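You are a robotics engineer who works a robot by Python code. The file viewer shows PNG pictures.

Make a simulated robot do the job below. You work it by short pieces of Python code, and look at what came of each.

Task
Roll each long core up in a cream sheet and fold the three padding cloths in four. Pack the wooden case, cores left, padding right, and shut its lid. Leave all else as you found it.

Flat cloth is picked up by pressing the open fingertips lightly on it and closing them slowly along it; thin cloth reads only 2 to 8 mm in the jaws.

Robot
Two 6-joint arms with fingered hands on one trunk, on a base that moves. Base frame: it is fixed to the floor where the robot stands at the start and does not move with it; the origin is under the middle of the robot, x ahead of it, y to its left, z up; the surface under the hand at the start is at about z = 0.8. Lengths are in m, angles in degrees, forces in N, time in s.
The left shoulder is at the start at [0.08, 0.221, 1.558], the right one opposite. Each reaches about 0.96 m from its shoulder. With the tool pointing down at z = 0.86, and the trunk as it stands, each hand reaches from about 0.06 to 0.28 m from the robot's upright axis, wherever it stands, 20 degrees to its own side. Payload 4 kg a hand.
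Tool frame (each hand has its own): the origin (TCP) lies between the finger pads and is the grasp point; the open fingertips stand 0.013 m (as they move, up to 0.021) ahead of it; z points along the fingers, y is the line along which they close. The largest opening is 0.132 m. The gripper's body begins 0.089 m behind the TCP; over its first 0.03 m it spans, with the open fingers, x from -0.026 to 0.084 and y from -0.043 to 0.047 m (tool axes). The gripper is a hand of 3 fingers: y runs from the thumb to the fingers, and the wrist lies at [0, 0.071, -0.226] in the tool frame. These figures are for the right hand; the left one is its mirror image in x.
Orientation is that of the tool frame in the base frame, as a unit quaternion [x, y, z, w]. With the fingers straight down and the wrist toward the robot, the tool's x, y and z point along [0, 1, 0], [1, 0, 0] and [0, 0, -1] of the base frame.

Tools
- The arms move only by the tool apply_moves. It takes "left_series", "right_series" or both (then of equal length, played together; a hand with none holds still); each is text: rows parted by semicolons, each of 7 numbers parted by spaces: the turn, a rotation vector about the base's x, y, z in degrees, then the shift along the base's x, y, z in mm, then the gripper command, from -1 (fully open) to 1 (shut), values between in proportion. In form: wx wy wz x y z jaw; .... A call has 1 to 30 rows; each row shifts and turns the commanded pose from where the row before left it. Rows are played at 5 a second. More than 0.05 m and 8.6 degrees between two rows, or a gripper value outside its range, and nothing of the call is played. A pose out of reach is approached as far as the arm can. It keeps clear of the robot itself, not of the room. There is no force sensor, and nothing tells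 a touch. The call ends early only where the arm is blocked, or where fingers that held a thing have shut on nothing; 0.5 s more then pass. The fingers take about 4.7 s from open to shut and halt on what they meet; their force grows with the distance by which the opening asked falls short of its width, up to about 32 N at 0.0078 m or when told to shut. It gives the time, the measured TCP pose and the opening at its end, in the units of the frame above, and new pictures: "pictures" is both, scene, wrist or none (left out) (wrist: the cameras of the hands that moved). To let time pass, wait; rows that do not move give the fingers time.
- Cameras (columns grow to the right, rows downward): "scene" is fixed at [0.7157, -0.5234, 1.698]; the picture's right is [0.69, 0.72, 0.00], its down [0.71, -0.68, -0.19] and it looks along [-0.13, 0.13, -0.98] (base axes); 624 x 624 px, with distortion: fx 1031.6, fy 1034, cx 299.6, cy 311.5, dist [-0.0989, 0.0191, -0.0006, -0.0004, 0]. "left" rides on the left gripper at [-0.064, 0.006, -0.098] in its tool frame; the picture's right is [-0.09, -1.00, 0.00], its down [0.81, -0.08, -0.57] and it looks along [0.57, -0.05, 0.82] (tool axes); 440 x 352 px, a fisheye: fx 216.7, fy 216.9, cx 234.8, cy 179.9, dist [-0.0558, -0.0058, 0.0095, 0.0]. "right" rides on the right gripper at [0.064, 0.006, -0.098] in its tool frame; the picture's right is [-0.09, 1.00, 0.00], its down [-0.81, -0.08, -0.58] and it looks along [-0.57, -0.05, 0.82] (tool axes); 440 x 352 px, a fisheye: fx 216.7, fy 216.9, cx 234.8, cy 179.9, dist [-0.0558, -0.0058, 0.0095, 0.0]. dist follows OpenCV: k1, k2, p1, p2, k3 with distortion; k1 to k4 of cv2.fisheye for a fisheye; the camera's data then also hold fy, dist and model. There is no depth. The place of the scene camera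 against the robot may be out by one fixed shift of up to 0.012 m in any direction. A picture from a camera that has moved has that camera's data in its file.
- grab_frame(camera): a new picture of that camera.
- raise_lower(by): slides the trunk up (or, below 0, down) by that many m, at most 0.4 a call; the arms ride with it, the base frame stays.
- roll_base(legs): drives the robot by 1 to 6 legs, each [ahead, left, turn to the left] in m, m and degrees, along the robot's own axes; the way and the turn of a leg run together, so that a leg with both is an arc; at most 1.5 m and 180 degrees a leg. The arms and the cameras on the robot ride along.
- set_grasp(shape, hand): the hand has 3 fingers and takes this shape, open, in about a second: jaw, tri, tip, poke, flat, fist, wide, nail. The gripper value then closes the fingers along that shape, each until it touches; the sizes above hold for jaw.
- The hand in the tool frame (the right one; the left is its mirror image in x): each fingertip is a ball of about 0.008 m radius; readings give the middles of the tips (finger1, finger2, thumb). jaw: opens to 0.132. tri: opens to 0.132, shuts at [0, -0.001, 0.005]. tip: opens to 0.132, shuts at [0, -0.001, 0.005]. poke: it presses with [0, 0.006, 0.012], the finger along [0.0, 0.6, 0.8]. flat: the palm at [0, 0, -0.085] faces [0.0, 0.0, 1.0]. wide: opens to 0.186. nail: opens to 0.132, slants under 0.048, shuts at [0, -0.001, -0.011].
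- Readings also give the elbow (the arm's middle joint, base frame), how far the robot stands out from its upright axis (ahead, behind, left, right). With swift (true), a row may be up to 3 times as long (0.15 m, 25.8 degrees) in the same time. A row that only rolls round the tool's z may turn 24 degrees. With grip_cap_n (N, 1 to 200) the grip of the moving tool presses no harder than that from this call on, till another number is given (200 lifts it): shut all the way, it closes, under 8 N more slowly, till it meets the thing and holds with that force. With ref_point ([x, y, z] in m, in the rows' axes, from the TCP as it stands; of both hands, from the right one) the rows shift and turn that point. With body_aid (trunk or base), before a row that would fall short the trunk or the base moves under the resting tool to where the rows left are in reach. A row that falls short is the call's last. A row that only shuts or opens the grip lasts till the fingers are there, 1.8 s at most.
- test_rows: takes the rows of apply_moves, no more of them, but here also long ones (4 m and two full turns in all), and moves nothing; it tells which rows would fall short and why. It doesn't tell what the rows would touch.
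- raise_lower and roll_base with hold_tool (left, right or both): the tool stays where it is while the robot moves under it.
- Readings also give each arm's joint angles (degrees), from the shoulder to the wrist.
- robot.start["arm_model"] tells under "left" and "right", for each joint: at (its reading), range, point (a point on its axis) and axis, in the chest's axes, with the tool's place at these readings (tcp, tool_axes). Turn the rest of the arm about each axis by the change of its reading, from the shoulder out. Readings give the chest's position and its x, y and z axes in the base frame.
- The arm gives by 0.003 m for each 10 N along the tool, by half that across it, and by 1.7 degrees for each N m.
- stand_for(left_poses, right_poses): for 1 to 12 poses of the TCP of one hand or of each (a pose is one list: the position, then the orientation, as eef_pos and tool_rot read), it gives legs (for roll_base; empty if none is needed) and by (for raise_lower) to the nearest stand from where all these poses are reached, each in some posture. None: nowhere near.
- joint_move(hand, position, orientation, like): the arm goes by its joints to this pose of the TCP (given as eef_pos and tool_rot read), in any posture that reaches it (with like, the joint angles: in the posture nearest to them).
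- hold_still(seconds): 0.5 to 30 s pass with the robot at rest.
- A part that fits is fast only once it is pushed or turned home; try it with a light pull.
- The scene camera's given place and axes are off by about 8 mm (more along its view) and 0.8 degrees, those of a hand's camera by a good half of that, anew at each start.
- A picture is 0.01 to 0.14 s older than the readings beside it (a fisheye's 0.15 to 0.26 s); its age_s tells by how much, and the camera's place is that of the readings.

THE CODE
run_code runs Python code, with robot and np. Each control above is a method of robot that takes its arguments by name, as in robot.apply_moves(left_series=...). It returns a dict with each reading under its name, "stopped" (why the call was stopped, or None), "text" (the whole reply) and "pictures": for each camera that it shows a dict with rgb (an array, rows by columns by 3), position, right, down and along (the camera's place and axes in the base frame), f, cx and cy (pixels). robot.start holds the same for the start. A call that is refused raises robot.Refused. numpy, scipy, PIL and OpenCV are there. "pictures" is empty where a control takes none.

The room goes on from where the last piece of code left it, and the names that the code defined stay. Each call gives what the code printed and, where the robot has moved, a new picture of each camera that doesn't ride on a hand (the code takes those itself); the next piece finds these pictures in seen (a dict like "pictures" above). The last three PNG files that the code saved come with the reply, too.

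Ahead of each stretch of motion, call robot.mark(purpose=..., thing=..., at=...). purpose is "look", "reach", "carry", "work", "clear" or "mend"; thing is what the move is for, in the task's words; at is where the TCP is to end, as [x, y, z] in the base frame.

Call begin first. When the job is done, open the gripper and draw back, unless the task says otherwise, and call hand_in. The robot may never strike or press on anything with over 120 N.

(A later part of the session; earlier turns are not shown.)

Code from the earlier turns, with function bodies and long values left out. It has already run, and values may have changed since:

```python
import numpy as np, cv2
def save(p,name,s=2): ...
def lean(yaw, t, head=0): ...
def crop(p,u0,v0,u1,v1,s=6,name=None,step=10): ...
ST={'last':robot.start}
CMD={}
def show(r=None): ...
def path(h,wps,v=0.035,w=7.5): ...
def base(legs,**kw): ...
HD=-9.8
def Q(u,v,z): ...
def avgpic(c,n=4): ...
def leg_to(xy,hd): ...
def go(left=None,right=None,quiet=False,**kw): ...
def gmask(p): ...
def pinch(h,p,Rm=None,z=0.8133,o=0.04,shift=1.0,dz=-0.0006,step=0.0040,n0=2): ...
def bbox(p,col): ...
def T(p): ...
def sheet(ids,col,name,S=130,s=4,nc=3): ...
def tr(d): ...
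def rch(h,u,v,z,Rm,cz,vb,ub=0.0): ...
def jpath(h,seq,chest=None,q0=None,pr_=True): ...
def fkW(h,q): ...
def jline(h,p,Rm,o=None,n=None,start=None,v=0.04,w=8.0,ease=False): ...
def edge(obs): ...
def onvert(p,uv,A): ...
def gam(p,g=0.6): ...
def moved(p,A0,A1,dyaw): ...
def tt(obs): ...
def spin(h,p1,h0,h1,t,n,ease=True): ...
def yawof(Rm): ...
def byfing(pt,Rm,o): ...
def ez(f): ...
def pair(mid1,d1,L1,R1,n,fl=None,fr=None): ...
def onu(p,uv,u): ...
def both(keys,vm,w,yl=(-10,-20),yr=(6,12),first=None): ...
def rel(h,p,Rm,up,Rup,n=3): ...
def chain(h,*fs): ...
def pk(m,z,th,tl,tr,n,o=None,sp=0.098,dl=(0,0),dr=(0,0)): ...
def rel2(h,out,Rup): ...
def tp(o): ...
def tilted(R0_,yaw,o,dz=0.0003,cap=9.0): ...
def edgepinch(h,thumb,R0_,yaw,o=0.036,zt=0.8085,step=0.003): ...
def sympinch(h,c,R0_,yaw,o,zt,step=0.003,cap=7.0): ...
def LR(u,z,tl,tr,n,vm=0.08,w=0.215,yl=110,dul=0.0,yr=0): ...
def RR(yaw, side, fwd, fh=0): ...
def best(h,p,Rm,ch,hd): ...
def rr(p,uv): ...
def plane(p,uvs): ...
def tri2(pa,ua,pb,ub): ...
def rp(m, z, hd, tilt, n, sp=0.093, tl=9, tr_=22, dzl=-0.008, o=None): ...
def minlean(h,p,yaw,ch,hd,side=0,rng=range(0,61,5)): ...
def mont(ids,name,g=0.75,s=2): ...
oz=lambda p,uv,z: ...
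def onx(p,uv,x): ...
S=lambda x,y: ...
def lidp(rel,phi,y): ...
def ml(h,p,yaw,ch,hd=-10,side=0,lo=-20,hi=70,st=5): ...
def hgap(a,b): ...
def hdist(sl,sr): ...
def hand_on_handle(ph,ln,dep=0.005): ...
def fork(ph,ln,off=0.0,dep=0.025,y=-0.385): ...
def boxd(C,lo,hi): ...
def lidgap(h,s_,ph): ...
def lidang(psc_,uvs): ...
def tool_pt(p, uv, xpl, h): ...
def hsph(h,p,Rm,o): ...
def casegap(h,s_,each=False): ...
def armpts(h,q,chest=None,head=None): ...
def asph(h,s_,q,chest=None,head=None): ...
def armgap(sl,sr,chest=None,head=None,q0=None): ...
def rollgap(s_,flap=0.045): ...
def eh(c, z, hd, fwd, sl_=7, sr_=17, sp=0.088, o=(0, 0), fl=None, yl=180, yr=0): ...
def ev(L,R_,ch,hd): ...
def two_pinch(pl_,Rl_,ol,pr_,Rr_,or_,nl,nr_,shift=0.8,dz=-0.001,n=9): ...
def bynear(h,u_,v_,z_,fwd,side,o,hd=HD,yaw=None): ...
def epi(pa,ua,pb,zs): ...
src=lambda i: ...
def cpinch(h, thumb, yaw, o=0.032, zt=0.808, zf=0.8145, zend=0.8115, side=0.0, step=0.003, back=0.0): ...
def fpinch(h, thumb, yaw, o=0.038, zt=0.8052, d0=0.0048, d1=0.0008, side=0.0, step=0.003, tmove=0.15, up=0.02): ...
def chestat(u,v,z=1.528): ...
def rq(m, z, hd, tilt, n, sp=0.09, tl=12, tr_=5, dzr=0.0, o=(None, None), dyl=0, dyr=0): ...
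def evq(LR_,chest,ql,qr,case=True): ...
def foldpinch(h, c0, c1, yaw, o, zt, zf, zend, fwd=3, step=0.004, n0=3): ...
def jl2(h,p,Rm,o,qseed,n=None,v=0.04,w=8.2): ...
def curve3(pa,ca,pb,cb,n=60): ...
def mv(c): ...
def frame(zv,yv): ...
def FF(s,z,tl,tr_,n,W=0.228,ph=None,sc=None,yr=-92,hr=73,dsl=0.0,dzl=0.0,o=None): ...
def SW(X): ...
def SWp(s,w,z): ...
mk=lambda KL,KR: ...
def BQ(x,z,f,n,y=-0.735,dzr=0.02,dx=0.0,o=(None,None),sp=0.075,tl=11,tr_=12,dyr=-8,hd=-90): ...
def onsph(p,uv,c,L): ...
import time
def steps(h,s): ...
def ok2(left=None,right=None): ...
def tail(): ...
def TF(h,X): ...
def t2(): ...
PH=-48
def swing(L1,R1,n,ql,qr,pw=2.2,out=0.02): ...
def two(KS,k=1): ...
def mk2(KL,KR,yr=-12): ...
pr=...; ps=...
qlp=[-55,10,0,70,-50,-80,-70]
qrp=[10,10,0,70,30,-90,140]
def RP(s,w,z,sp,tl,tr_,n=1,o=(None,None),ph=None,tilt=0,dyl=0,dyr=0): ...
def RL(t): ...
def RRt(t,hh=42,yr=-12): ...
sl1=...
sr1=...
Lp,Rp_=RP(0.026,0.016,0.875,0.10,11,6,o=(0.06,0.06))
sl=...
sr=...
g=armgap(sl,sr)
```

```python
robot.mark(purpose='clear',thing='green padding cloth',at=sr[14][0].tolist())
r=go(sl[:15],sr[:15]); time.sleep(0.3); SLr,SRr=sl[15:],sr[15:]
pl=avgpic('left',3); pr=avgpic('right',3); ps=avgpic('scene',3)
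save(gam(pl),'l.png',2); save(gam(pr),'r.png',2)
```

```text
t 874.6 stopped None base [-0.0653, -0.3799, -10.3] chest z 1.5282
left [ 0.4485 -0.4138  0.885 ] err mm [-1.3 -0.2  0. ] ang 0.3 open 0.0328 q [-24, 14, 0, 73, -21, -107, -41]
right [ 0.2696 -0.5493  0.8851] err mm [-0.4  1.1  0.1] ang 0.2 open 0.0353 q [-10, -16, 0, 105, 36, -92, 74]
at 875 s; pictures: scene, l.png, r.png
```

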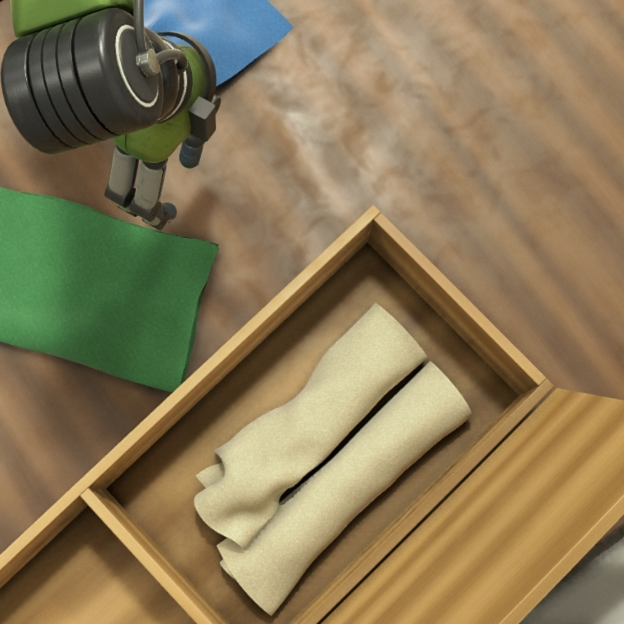

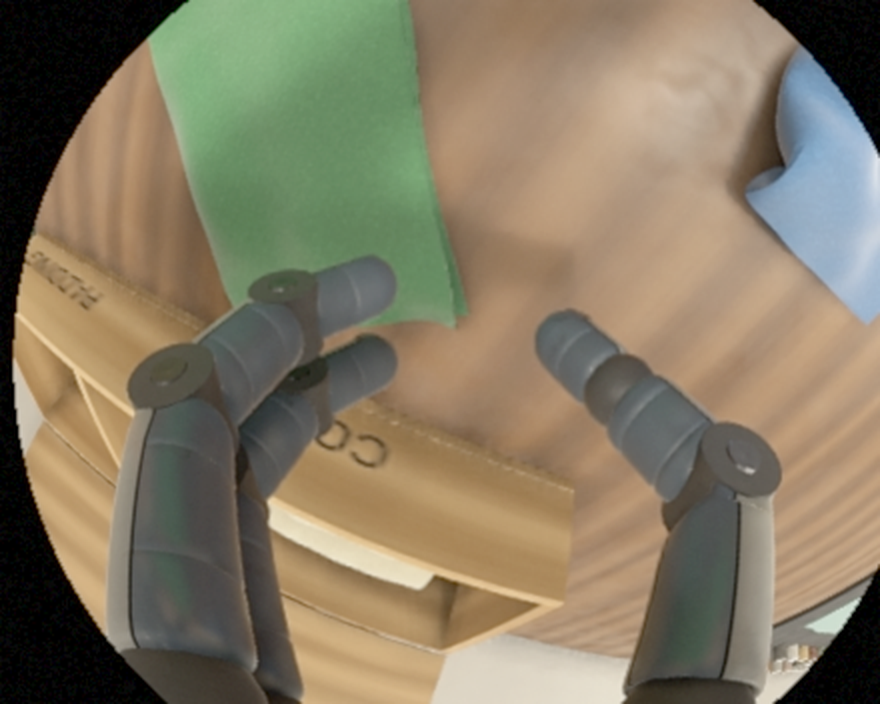

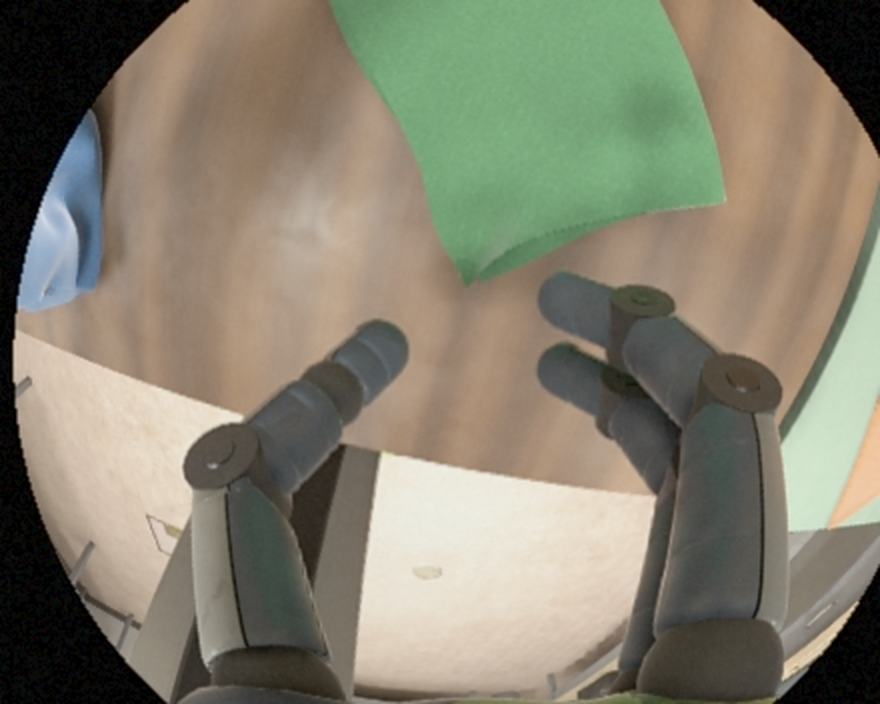

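```python
print('L',SW(oz(ps,(219,245),0.805)),SW(oz(pl,(228,163),0.806)),SW(oz(pl,(234,157),0.803)),'crease',SW(oz(ps,(178,391),0.807)))
print('R',SW(oz(pr,(234,143),0.804)),'crease',SW(oz(pr,(363,102),0.807)))
print('open edge',SW(oz(pl,(205,5),0.804)),SW(oz(ps,(2,187),0.805)),SW(oz(pr,(167,5),0.805)),'closed',SW(oz(ps,(2,342),0.807)),SW(oz(pr,(331,2),0.807)))
robot.mark(purpose='reach',thing='green padding cloth',at=SRr[-1][0].tolist())
r=go(SLr,SRr); time.sleep(0.2)
pl=avgpic('left',3); pr=avgpic('right',3)
save(gam(pl),'l.png',2); save(gam(pr),'r.png',2)
```

```text
L [-0.04   0.156  0.805] [-0.04   0.155  0.806] [-0.046  0.15   0.803] crease [0.095 0.155 0.807]
R [-0.052 -0.12   0.804] crease [ 0.086 -0.13   0.807]
open edge [-0.051  0.004  0.804] [-0.045 -0.05   0.805] [-0.048  0.026  0.805] closed [ 0.092 -0.007  0.807] [ 0.093 -0.022  0.807]
t 877.9 stopped None base [-0.0652, -0.3799, -10.3] chest z 1.5282
left [ 0.3898 -0.506   0.8741] err mm [-0.7 -0.7 -0.9] ang 0.4 open 0.0592 q [-43, 6, 0, 79, -41, -75, -84]
right [ 0.4425 -0.589   0.8753] err mm [-1.3  0.9  0.3] ang 0.3 open 0.0598 q [-5, 6, 0, 80, 32, -59, 135]
at 878 s; pictures: scene, l.png, r.png
```

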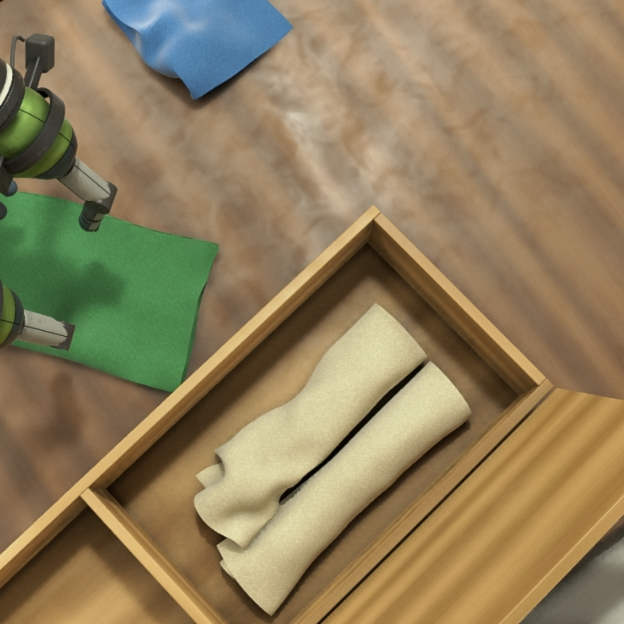

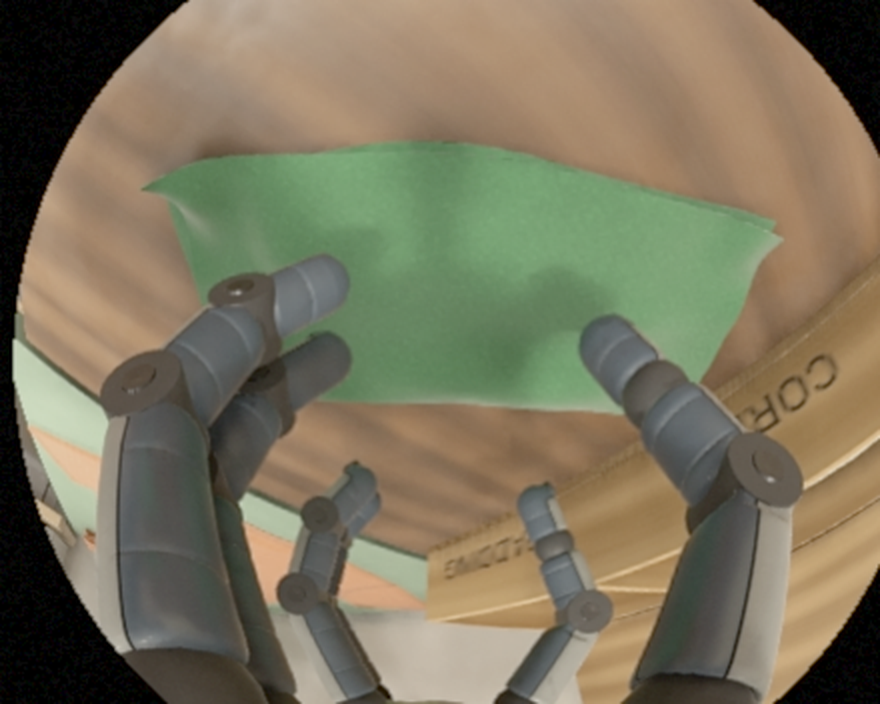

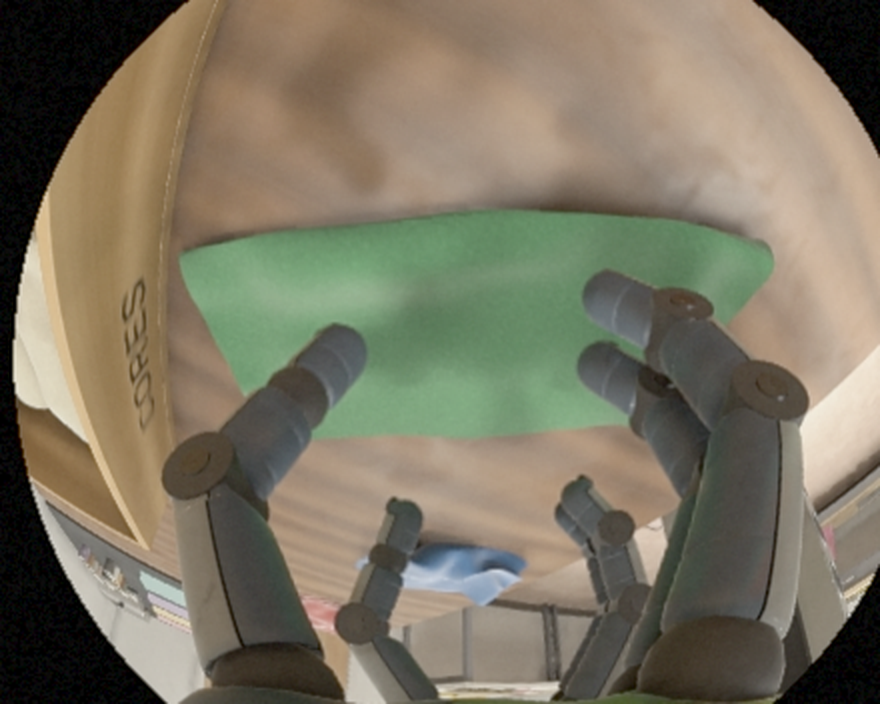

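```python
A=[SW(oz(pl,uv,0.805)) for uv in [(71,95),(389,116),(222,71),(240,202)]]; print(A)
B=[SW(oz(pr,uv,0.808)) for uv in [(90,129),(387,129),(255,105),(235,219)]]; print(B)
```

```text
[array([-0.046, -0.142,  0.805]), array([-0.05 ,  0.159,  0.805]), array([-0.059,  0.001,  0.805]), array([0.088, 0.03 , 0.805])]
[array([0.09 , 0.153, 0.808]), array([ 0.063, -0.138,  0.808]), array([ 0.086, -0.002,  0.808]), array([-0.049,  0.025,  0.808])]
at 878 s; pictures: none, as the robot has not moved
```

```python
Lp,Rp_=RP(0.0185,0.016,0.8122,0.085,10,5)
sl=chain('left',lambda:pinch('left',Lp[0],Lp[1],z=0.8124,o=0.06,shift=0.15,step=0.004,n0=4))
sr=chain('right',lambda:pinch('right',Rp_[0],Rp_[1],z=0.8122,o=0.06,shift=0.15,step=0.004,n0=4))
print(armgap(sl,sr).min())
robot.mark(purpose='reach',thing='green padding cloth',at=Rp_[0].tolist())
if ok2(sl,sr):
    r=go(sl,sr,grip_cap_n=18)
    pl=avgpic('left',3); pr=avgpic('right',3)
    save(gam(pl),'l.png',2); save(gam(pr),'r.png',2)
```

```text
0.015
24 rows: every row is in reach
left fingertips at the last pose, as now bent (base frame): [[0.35, -0.518, 0.804], [0.362, -0.538, 0.808], [0.42, -0.487, 0.807]]
right fingertips at the last pose, as now bent (base frame): [[0.406, -0.608, 0.806], [0.393, -0.587, 0.808], [0.465, -0.556, 0.809]]
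t 886.1 stopped None base [-0.0653, -0.3799, -10.3] chest z 1.5282
left [ 0.3883 -0.5085  0.8157] err mm [ 1.5 -0.9  3.9] ang 0.2 open 0.014 q [-43, 10, 0, 65, -43, -68, -76]
right [ 0.4317 -0.5779  0.8142] err mm [-0.4  1.6  2.6] ang 0.2 open 0.0128 q [-7, 7, 0, 69, 35, -49, 129]
at 886 s; pictures: scene, l.png, r.png
```

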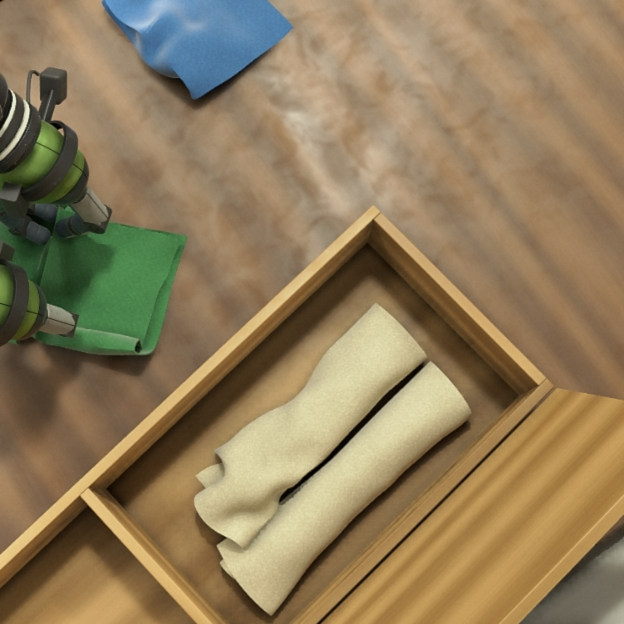

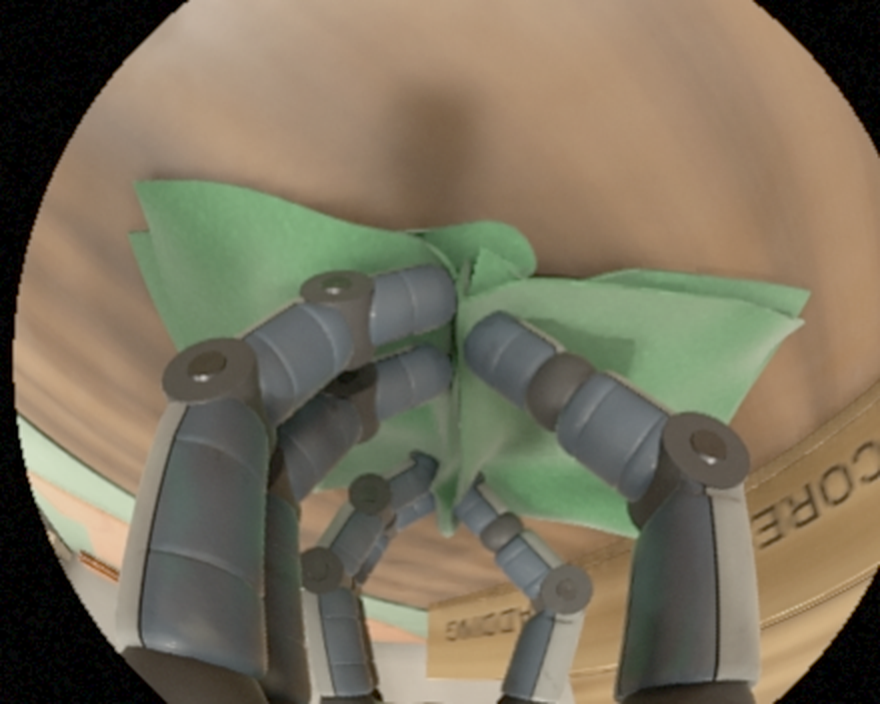

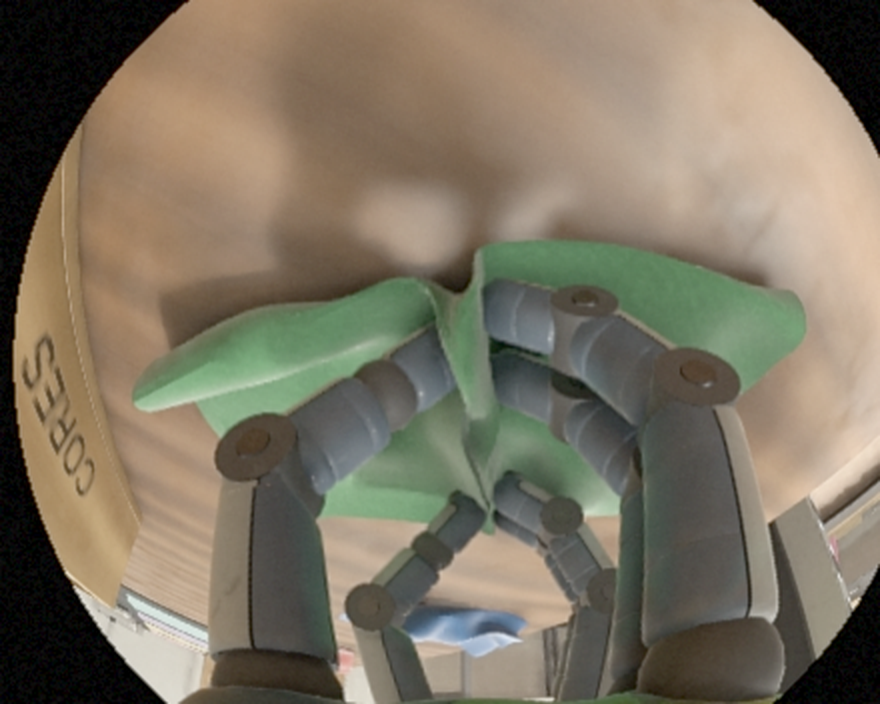

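```python
L1,R1=RP(0.0185,0.012,0.83,0.085,10,5,n=3); L2,R2=RP(0.0185,0.012,0.875,0.087,11,6,n=4)
sl=path('left',[L1,L2]); sr=path('right',[R1,R2])
robot.mark(purpose='work',thing='second fold of the green padding cloth',at=R2[0].tolist())
if ok2(sl,sr):
    r=go(sl,sr); time.sleep(0.3)
    pl=avgpic('left',3); pr=avgpic('right',3)
    save(gam(pl),'l.png',2); save(gam(pr),'r.png',2)
```

```text
7 rows: every row is in reach
left fingertips at the last pose, as now bent (base frame): [[0.372, -0.502, 0.87], [0.385, -0.522, 0.875], [0.394, -0.502, 0.875]]
right fingertips at the last pose, as now bent (base frame): [[0.431, -0.593, 0.871], [0.417, -0.573, 0.874], [0.439, -0.574, 0.876]]
t 888.0 stopped None base [-0.0653, -0.38, -10.3] chest z 1.5282
left [ 0.3867 -0.5061  0.8749] err mm [ 0.1  0.5 -0.1] ang 0.3 open 0.013 q [-43, 6, 0, 80, -41, -76, -84]
right [ 0.4313 -0.578   0.875 ] err mm [-1.7  2.2  0. ] ang 0.6 open 0.012 q [-7, 4, 0, 82, 31, -59, 137]
at 888 s; pictures: scene, l.png, r.png
```

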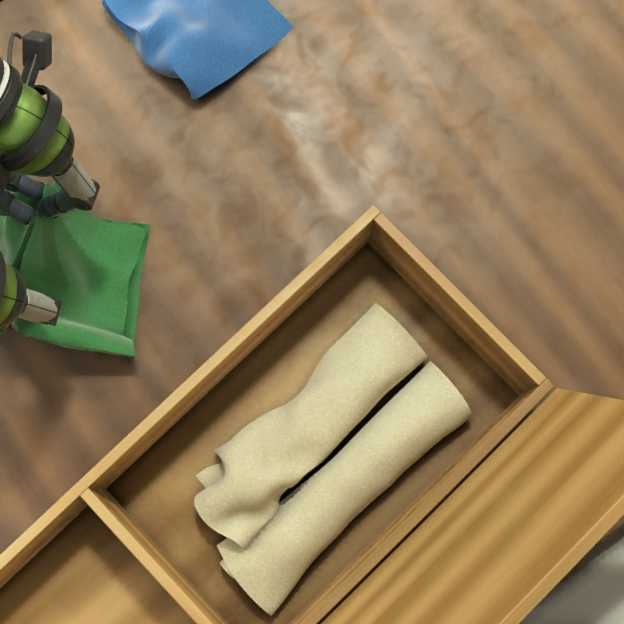

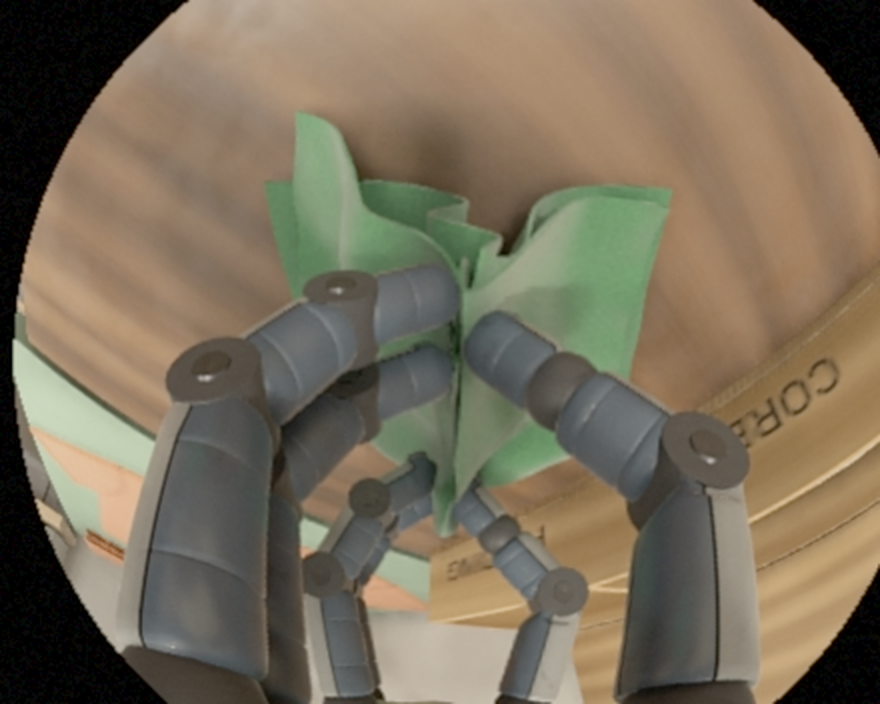

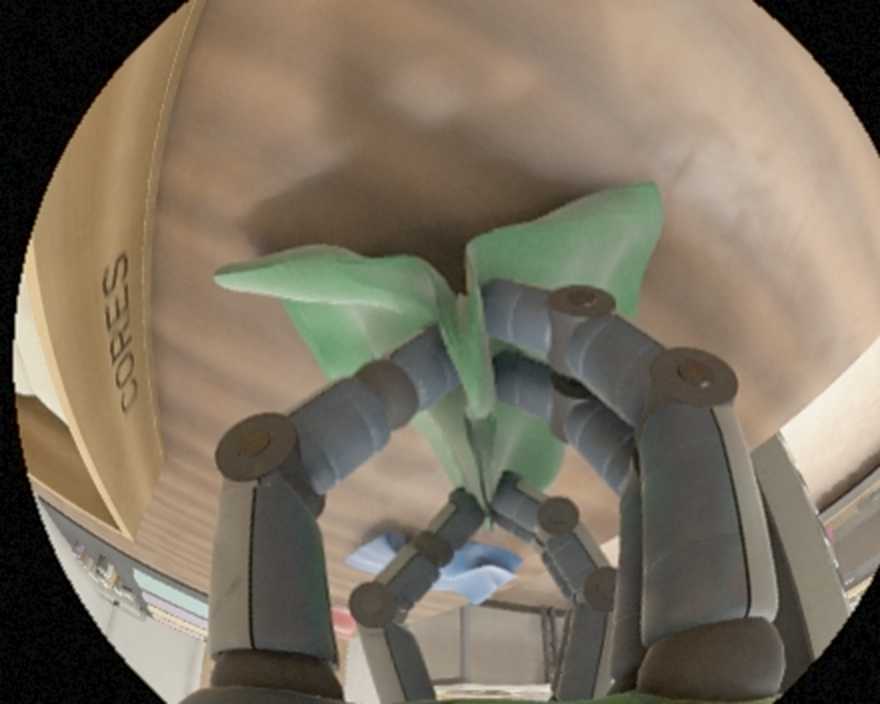

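```python
PLa,PRa=pl,pr
pl=avgpic('left',8); pr=avgpic('right',6); ps=avgpic('scene',4)
crop(gam(pl,.55),120,45,345,200,5,'a.png'); crop(gam(pr,.55),95,80,345,280,4,'b.png'); crop(gam(ps,.5),0,170,170,370,5,'c.png')
```

```text
at 888 s; pictures: a.png, b.png, c.png
```

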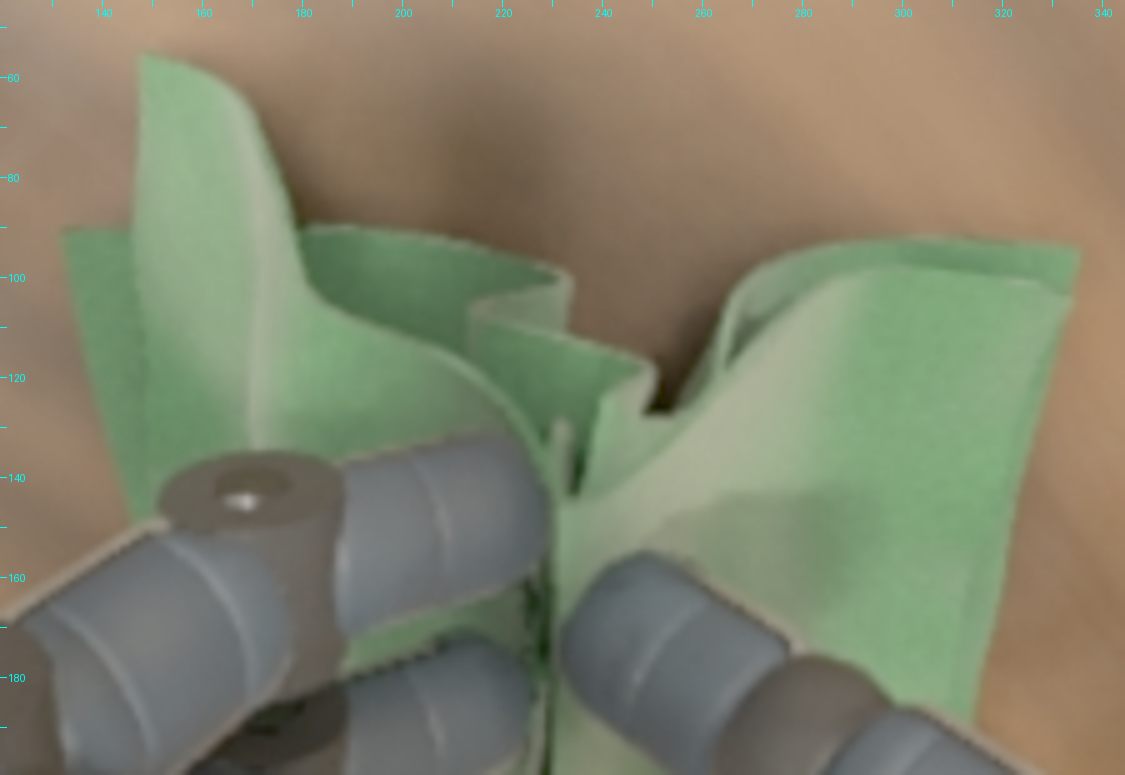

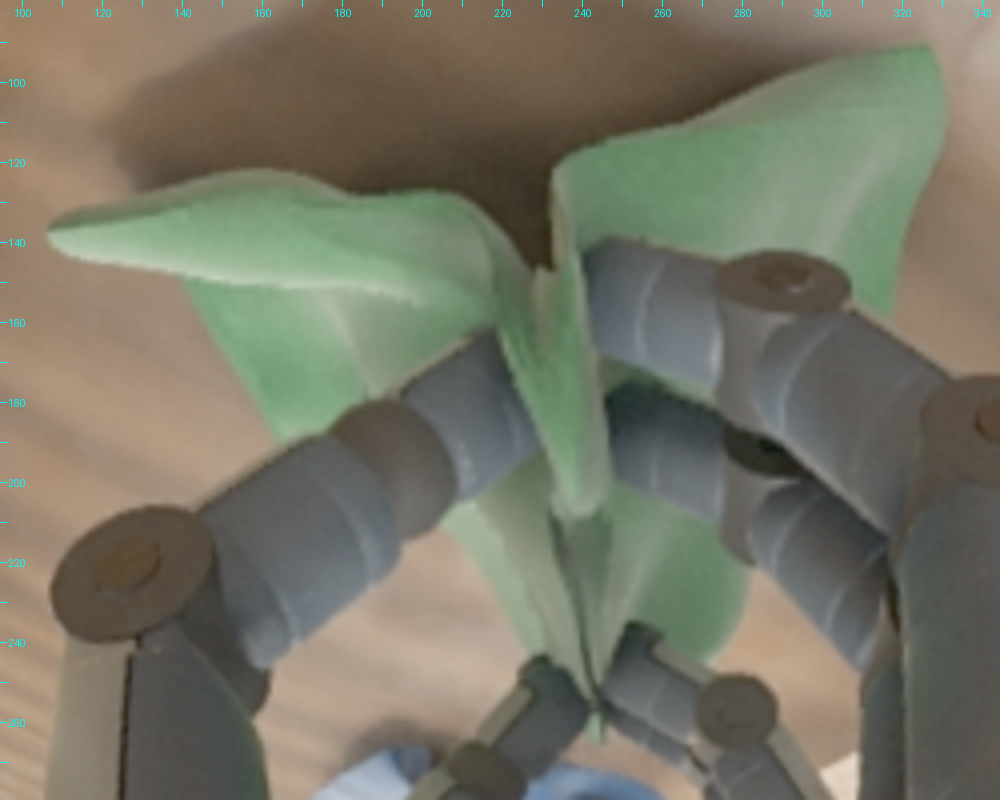

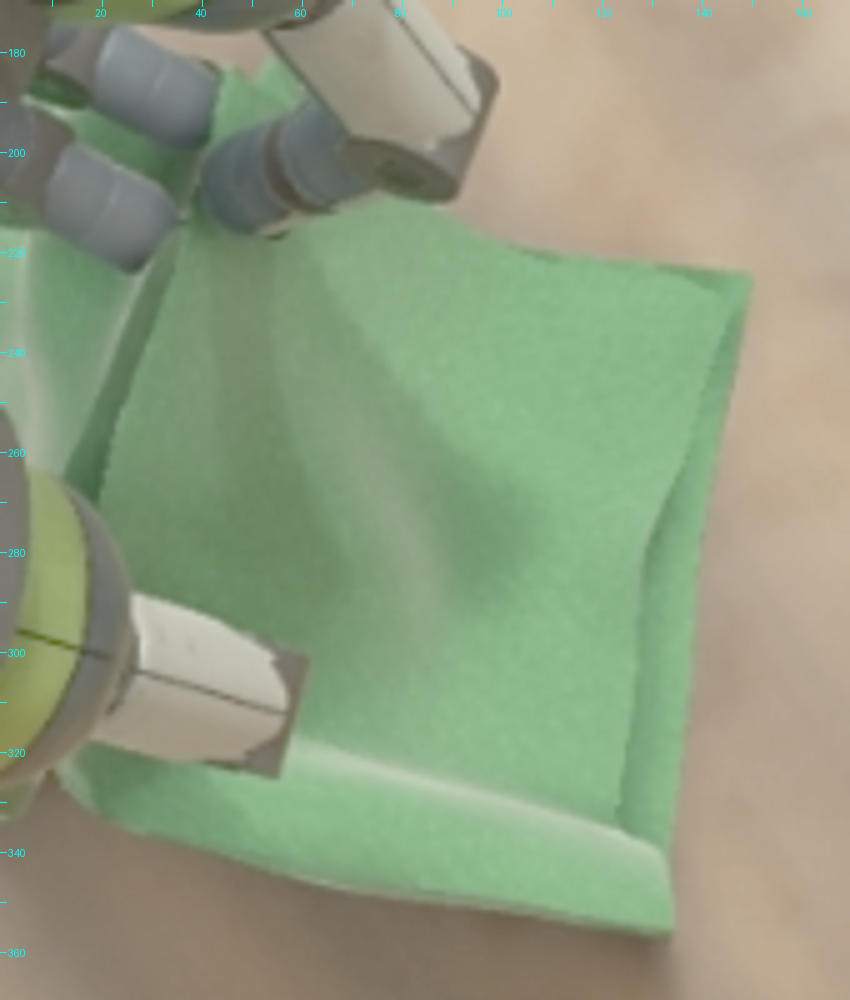

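```python
for a,b in [((250,118),(55,182)),((233,100),(55,182)),((240,124),(55,182)),((231,129),(44,183)),((335,94),(149,224)),((333,103),(145,228))]:
    X,e=tri2(pl,a,ps,b); print(a,b,SW(X),round(e,4))
X,e=tri2(pr,(107,139),ps,(133,356)); print('closed corner',SW(X),e)
print(SW(CMD['left'][0]),SW(CMD['right'][0]))
for uv in [(132,91),(148,56),(233,100),(250,118)]: print(uv,[SW(oz(pl,uv,z)) for z in (0.805,0.83,0.85)])
```

```text
(250, 118) (55, 182) [-0.049  0.015  0.861] 0.0053
(233, 100) (55, 182) [-0.052  0.008  0.845] 0.001
(240, 124) (55, 182) [-0.048  0.013  0.862] 0.0004
(231, 129) (44, 183) [-0.045  0.007  0.864] 0.0039
(335, 94) (149, 224) [-0.049  0.089  0.798] 0.0054
(333, 103) (145, 228) [-0.043  0.088  0.803] 0.0043
closed corner [0.074 0.112 0.832] 0.004581230956668495
[-0.025  0.012  0.875] [0.062 0.012 0.875]
(132, 91) [array([-0.043, -0.075,  0.805]), array([-0.054, -0.062,  0.83 ]), array([-0.062, -0.051,  0.85 ])]
(148, 56) [array([-0.073, -0.058,  0.805]), array([-0.078, -0.048,  0.83 ]), array([-0.083, -0.039,  0.85 ])]
(233, 100) [array([-0.036,  0.008,  0.805]), array([-0.048,  0.008,  0.83 ]), array([-0.057,  0.007,  0.85 ])]
(250, 118) [array([-0.021,  0.023,  0.805]), array([-0.035,  0.021,  0.83 ]), array([-0.046,  0.018,  0.85 ])]
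at 888 s; pictures: none, as the robot has not moved
```

```python
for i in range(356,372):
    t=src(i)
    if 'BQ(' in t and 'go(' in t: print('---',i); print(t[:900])
L1,R1=RP(0.0185,0.012,0.935,0.087,11,7,n=4,tilt=6)
L2,R2=BQ(0.69-0.224,1.005,28,8,y=-0.698,tl=13,tr_=9,sp=0.087,dzr=0.004,dyr=-3)
sl,sr=two([(L1,R1),(L2,R2)])
print(armgap(sl,sr)); _=jpath('left',sl[3::4]); _=jpath('right',sr[3::4]); print(ok2(sl,sr))
```

```text
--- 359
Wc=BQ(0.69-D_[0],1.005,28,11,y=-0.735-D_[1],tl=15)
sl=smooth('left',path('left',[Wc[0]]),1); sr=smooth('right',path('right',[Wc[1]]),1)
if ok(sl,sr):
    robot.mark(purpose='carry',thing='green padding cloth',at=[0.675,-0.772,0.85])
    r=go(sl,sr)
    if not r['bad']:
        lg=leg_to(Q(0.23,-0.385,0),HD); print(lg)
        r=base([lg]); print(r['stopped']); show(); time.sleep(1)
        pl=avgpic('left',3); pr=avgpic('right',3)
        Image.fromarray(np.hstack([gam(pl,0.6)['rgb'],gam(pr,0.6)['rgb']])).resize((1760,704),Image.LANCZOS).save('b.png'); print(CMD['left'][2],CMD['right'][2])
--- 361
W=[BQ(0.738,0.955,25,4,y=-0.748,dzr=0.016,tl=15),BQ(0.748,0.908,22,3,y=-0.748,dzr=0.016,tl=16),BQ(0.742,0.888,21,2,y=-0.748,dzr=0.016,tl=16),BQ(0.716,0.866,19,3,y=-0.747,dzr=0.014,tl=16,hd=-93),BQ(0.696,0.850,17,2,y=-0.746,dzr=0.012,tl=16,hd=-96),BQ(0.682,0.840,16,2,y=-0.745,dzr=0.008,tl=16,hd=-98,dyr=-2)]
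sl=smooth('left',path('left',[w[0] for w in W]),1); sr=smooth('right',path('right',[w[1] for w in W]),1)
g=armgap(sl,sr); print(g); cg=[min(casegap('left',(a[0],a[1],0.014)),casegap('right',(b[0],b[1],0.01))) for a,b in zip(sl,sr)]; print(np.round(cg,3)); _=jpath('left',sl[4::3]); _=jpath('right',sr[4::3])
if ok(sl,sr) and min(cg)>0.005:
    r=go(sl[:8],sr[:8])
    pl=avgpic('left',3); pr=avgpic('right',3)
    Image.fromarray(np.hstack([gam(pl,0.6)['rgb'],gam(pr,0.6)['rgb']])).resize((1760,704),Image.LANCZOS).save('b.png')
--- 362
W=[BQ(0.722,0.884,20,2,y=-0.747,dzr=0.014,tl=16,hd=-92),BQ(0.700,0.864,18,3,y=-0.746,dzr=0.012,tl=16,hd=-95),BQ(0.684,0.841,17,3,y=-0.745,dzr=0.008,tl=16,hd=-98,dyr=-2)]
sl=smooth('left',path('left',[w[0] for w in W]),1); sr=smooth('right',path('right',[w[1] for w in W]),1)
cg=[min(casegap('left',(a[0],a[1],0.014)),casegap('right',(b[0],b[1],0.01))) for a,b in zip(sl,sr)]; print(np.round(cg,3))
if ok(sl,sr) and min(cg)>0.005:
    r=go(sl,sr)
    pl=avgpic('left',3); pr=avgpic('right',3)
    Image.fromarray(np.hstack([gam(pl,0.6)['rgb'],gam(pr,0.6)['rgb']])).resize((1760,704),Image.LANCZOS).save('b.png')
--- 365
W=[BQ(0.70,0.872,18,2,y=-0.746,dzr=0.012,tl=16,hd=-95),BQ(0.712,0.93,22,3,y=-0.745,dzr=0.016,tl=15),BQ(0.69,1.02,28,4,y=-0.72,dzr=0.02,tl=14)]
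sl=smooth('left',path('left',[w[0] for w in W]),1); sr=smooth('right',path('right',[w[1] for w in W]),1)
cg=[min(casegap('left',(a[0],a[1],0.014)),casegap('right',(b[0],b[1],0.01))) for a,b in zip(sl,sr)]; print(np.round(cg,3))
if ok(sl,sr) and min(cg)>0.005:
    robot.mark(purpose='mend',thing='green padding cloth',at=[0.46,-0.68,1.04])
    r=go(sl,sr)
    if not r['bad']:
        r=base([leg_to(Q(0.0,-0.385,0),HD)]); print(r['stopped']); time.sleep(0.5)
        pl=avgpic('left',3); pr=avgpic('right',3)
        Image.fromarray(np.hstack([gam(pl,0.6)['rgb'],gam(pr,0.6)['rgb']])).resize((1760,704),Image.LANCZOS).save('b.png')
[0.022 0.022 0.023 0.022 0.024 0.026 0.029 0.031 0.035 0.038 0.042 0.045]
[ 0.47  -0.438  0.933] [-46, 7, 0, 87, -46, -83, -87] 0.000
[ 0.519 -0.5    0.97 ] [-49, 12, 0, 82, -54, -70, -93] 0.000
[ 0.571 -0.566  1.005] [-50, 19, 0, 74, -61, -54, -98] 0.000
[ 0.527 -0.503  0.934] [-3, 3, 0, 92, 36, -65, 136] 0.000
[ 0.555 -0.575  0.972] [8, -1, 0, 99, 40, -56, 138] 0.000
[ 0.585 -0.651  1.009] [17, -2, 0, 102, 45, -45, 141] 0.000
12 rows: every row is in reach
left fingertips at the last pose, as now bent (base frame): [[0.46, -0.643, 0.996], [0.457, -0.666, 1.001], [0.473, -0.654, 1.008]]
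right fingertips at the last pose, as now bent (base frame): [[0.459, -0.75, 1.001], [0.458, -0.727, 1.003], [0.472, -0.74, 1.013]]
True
at 888 s; pictures: scene
```

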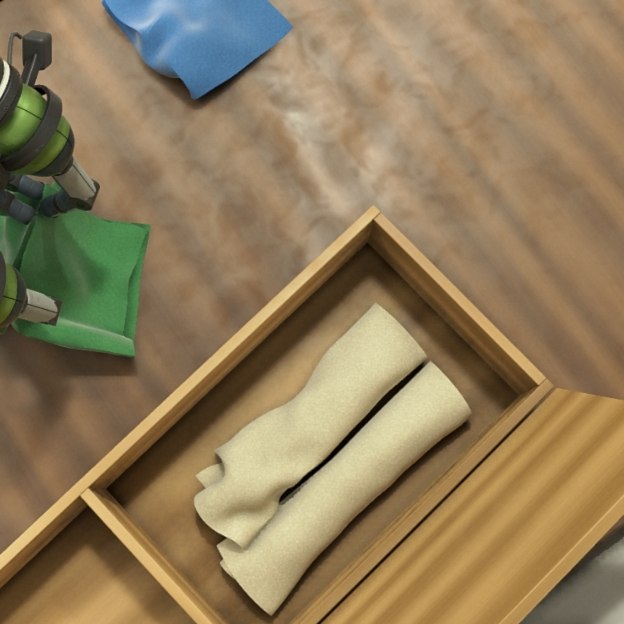

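```python
robot.mark(purpose='carry',thing='green padding cloth',at=[0.68,-0.78,0.85])
r=go(sl,sr); time.sleep(1.0)
pl=avgpic('left',3); pr=avgpic('right',3)
save(gam(pl),'l.png',2); save(gam(pr),'r.png',2)
```

```text
t 891.0 stopped None base [-0.0653, -0.38, -10.3] chest z 1.5282
left [ 0.4654 -0.6558  1.0052] err mm [-0.6 -1.3  0.2] ang 0.2 open 0.0124 q [-50, 18, 0, 76, -61, -54, -98]
right [ 0.4653 -0.7405  1.0088] err mm [-0.7  1.  -0.2] ang 0.2 open 0.0116 q [17, -4, 0, 104, 44, -44, 142]
at 892 s; pictures: scene, l.png, r.png
```

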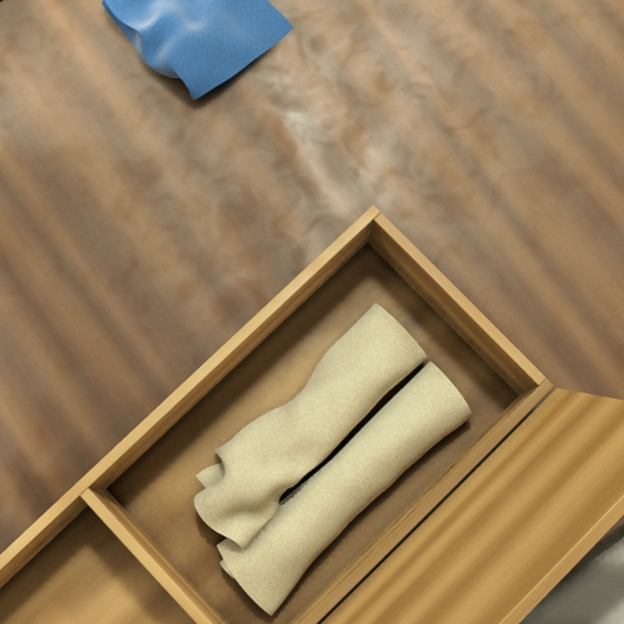

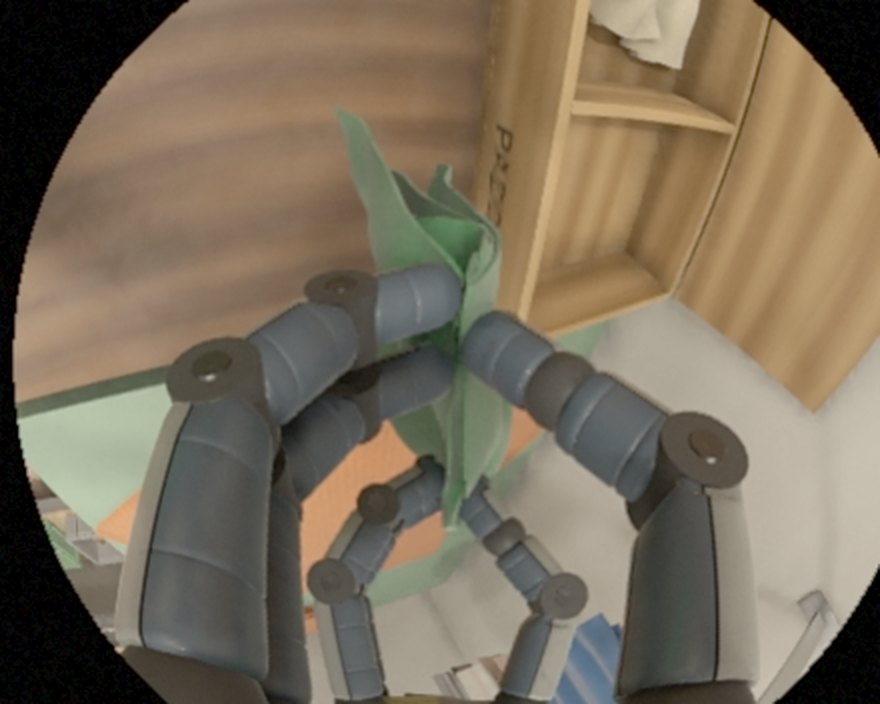

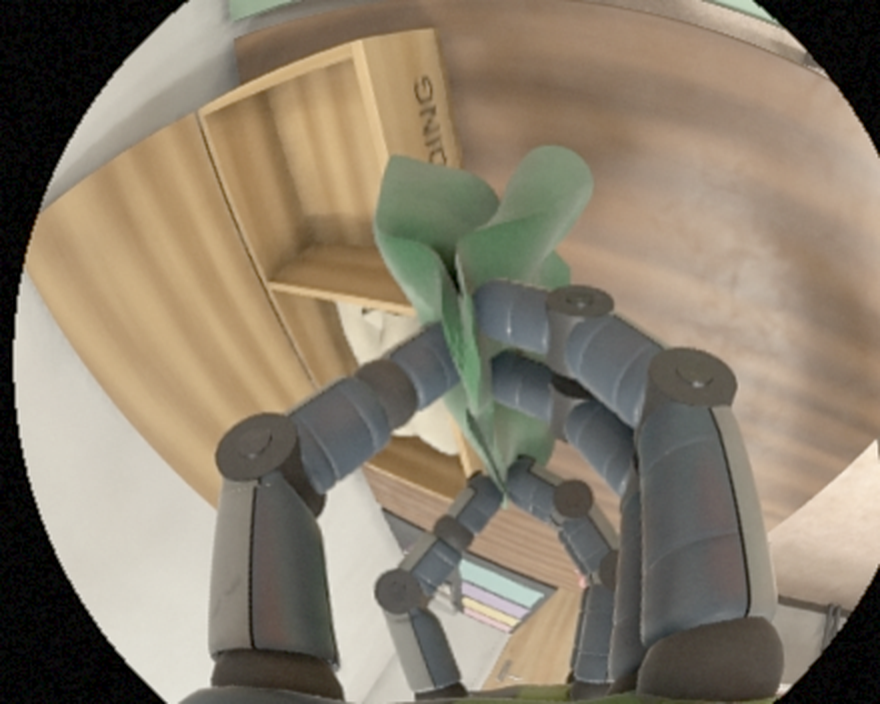

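```python
lg=leg_to(Q(0.23,-0.385,0),HD); print(lg)
r=base([lg]); print(r['stopped']); show(); time.sleep(1)
pl=avgpic('left',4); pr=avgpic('right',4)
crop(gam(pl,.55),120,30,345,240,4,'a.png'); crop(gam(pr,.55),120,40,345,250,4,'b.png'); print(CMD['left'][2],CMD['right'][2])
```

```text
[0.22966358286541536, 0.0015717917327374678, 0.5]
t 895.3 stopped None base [0.1642, -0.4141, -9.5] chest z 1.5282
left [ 0.6939 -0.6879  1.0056] err mm [0. 0. 0.] ang 0.0 open 0.0124 q [-50, 18, 0, 76, -61, -54, -98]
right [ 0.6946 -0.7724  1.0094] err mm [0. 0. 0.] ang 0.0 open 0.0116 q [17, -4, 0, 104, 44, -44, 142]
None
t 895.3 stopped None base [0.1642, -0.4141, -9.5] chest z 1.5282
left [ 0.6939 -0.6879  1.0056] err mm [0. 0. 0.] ang 0.0 open 0.0124 q [-50, 18, 0, 76, -61, -54, -98]
right [ 0.6946 -0.7724  1.0094] err mm [0. 0. 0.] ang 0.0 open 0.0116 q [17, -4, 0, 104, 44, -44, 142]
0.0 0.0
at 897 s; pictures: scene, a.png, b.png
```

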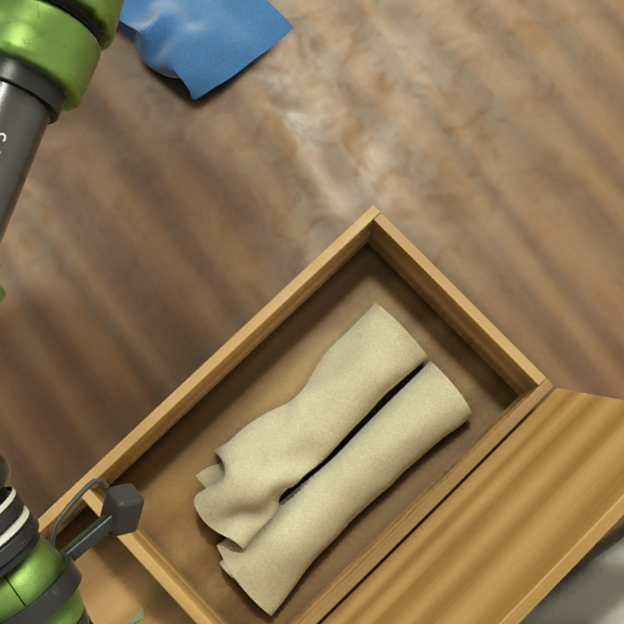

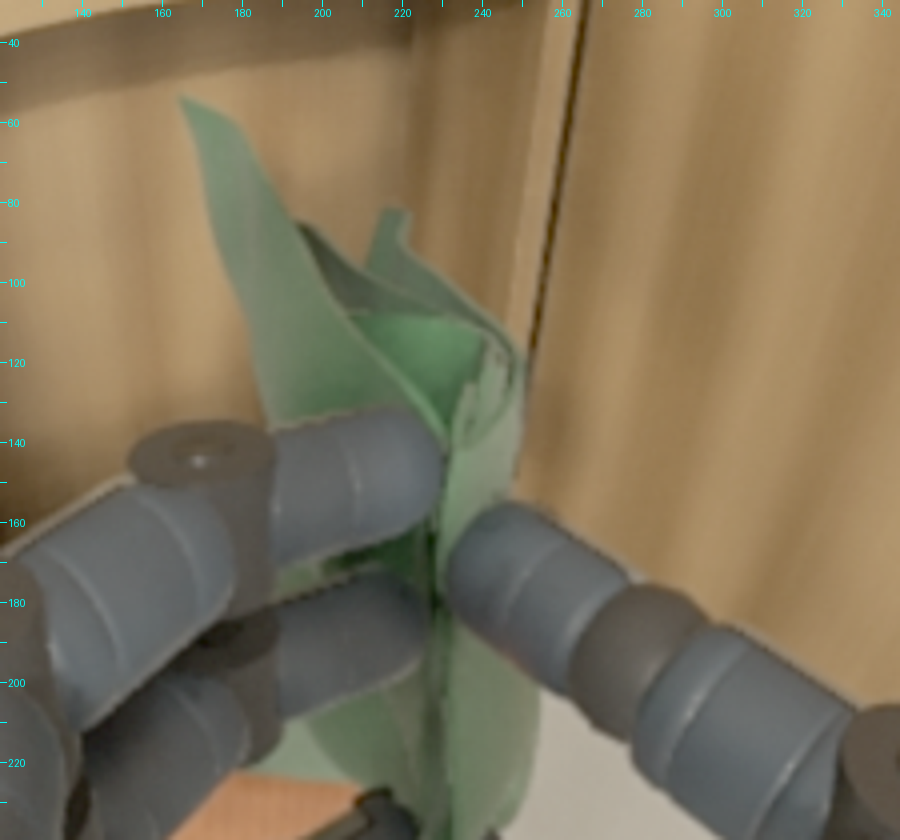

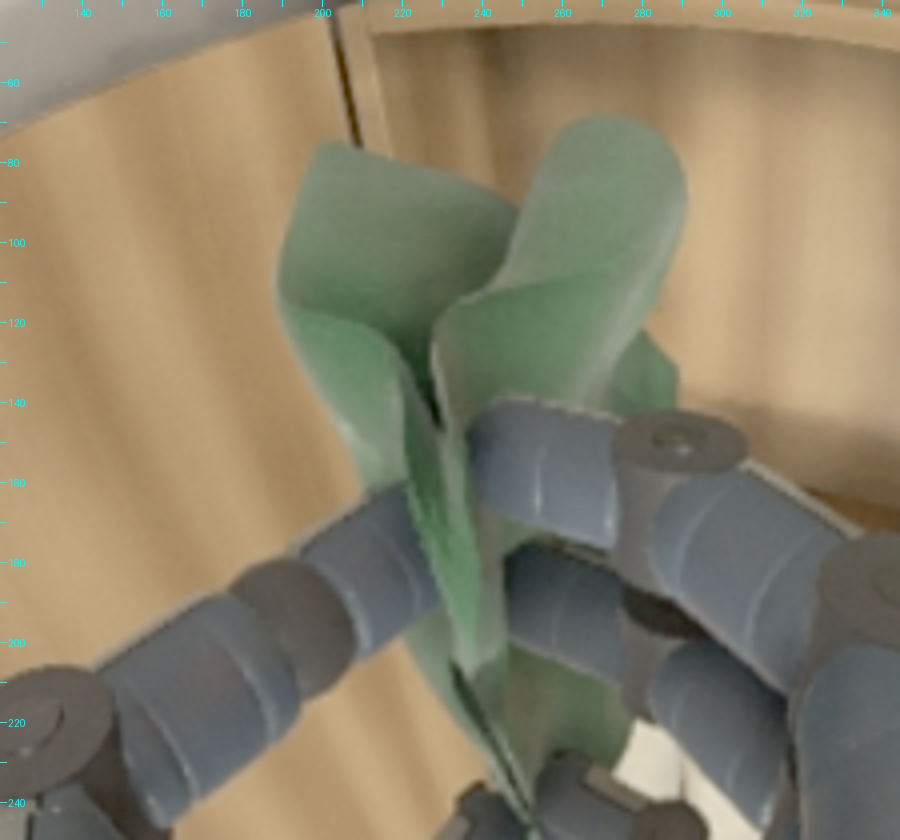

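```python
def B2(x,z,f,n,y=-0.728,o=(None,None),tl=11,tr_=7,hd=-90,dzr=0.002,sp=0.087): return BQ(x,z,f,n,y=y,tl=tl,tr_=tr_,sp=sp,dzr=dzr,dyr=-2,hd=hd,o=o)
ql=ST['last']['left_joint angles']; qr=ST['last']['right_joint angles']
for x,z,f,o in [(0.748,0.93,20,0.012),(0.72,0.90,18,0.012),(0.69,0.87,16,0.012),(0.668,0.836,14,0.012),(0.668,0.836,14,0.04),(0.668,0.836,8,0.05),(0.668,0.836,4,0.06),(0.66,0.84,4,0.06),(0.668,0.836,24,0.012)]:
    print(x,z,f,o,end=' '); evq(B2(x,z,f,1,o=(o,o)),None,ql,qr)
for h,p_,uv in (('left',pl,(164,53)),('left',pl,(218,82)),('right',pr,(201,75)),('right',pr,(270,68))):
    try: print(h,np.round(onsph(p_,uv,CMD[h][0],0.112),3))
    except Exception as e: print(e)
```

```text
0.748 0.93 20 0.012 [-43, 29, 0, 48, -60, -43, -92] 0.000 [11, 8, 0, 80, 38, -37, 144] 0.000 gap [0.038] case 0.026 0.027
0.72 0.9 18 0.012 [-45, 28, 0, 46, -61, -43, -88] 0.000 [12, 6, 0, 79, 39, -37, 141] 0.000 gap [0.037] case 0.027 0.039
0.69 0.87 16 0.012 [-47, 28, 0, 42, -62, -43, -83] 0.000 [13, 3, 0, 78, 41, -36, 137] 0.000 gap [0.036] case 0.017 0.033
0.668 0.836 14 0.012 [-48, 31, 0, 31, -67, -41, -74] 0.000 [14, 2, 0, 74, 44, -34, 132] 0.000 gap [0.035] case 0.008 0.010
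0.668 0.836 14 0.04 [-48, 31, 0, 31, -67, -41, -74] 0.000 [14, 2, 0, 74, 44, -34, 132] 0.000 gap [0.035] case 0.004 0.006
0.668 0.836 8 0.05 [-46, 32, 0, 31, -57, -39, -82] 0.000 [13, 5, 0, 73, 34, -38, 142] 0.000 gap [0.036] case 0.006 0.006
0.668 0.836 4 0.06 [-45, 34, 0, 29, -50, -38, -88] 0.000 [12, 7, 0, 71, 29, -42, 147] 0.000 gap [0.037] case 0.007 0.007
0.66 0.84 4 0.06 [-46, 31, 0, 34, -48, -41, -91] 0.000 [12, 6, 0, 74, 29, -43, 147] 0.000 gap [0.036] case -0.000 0.001
0.668 0.836 24 0.012 [-51, 32, 0, 25, -86, -45, -56] 0.000 [16, -1, 0, 73, 68, -29, 108] 0.000 gap [0.034] case 0.006 0.006
left [ 0.683 -0.653  0.9  ]
left [ 0.732 -0.688  0.9  ]
right [ 0.766 -0.801  0.928]
right [ 0.711 -0.801  0.902]
at 897 s; pictures: none, as the robot has not moved
```

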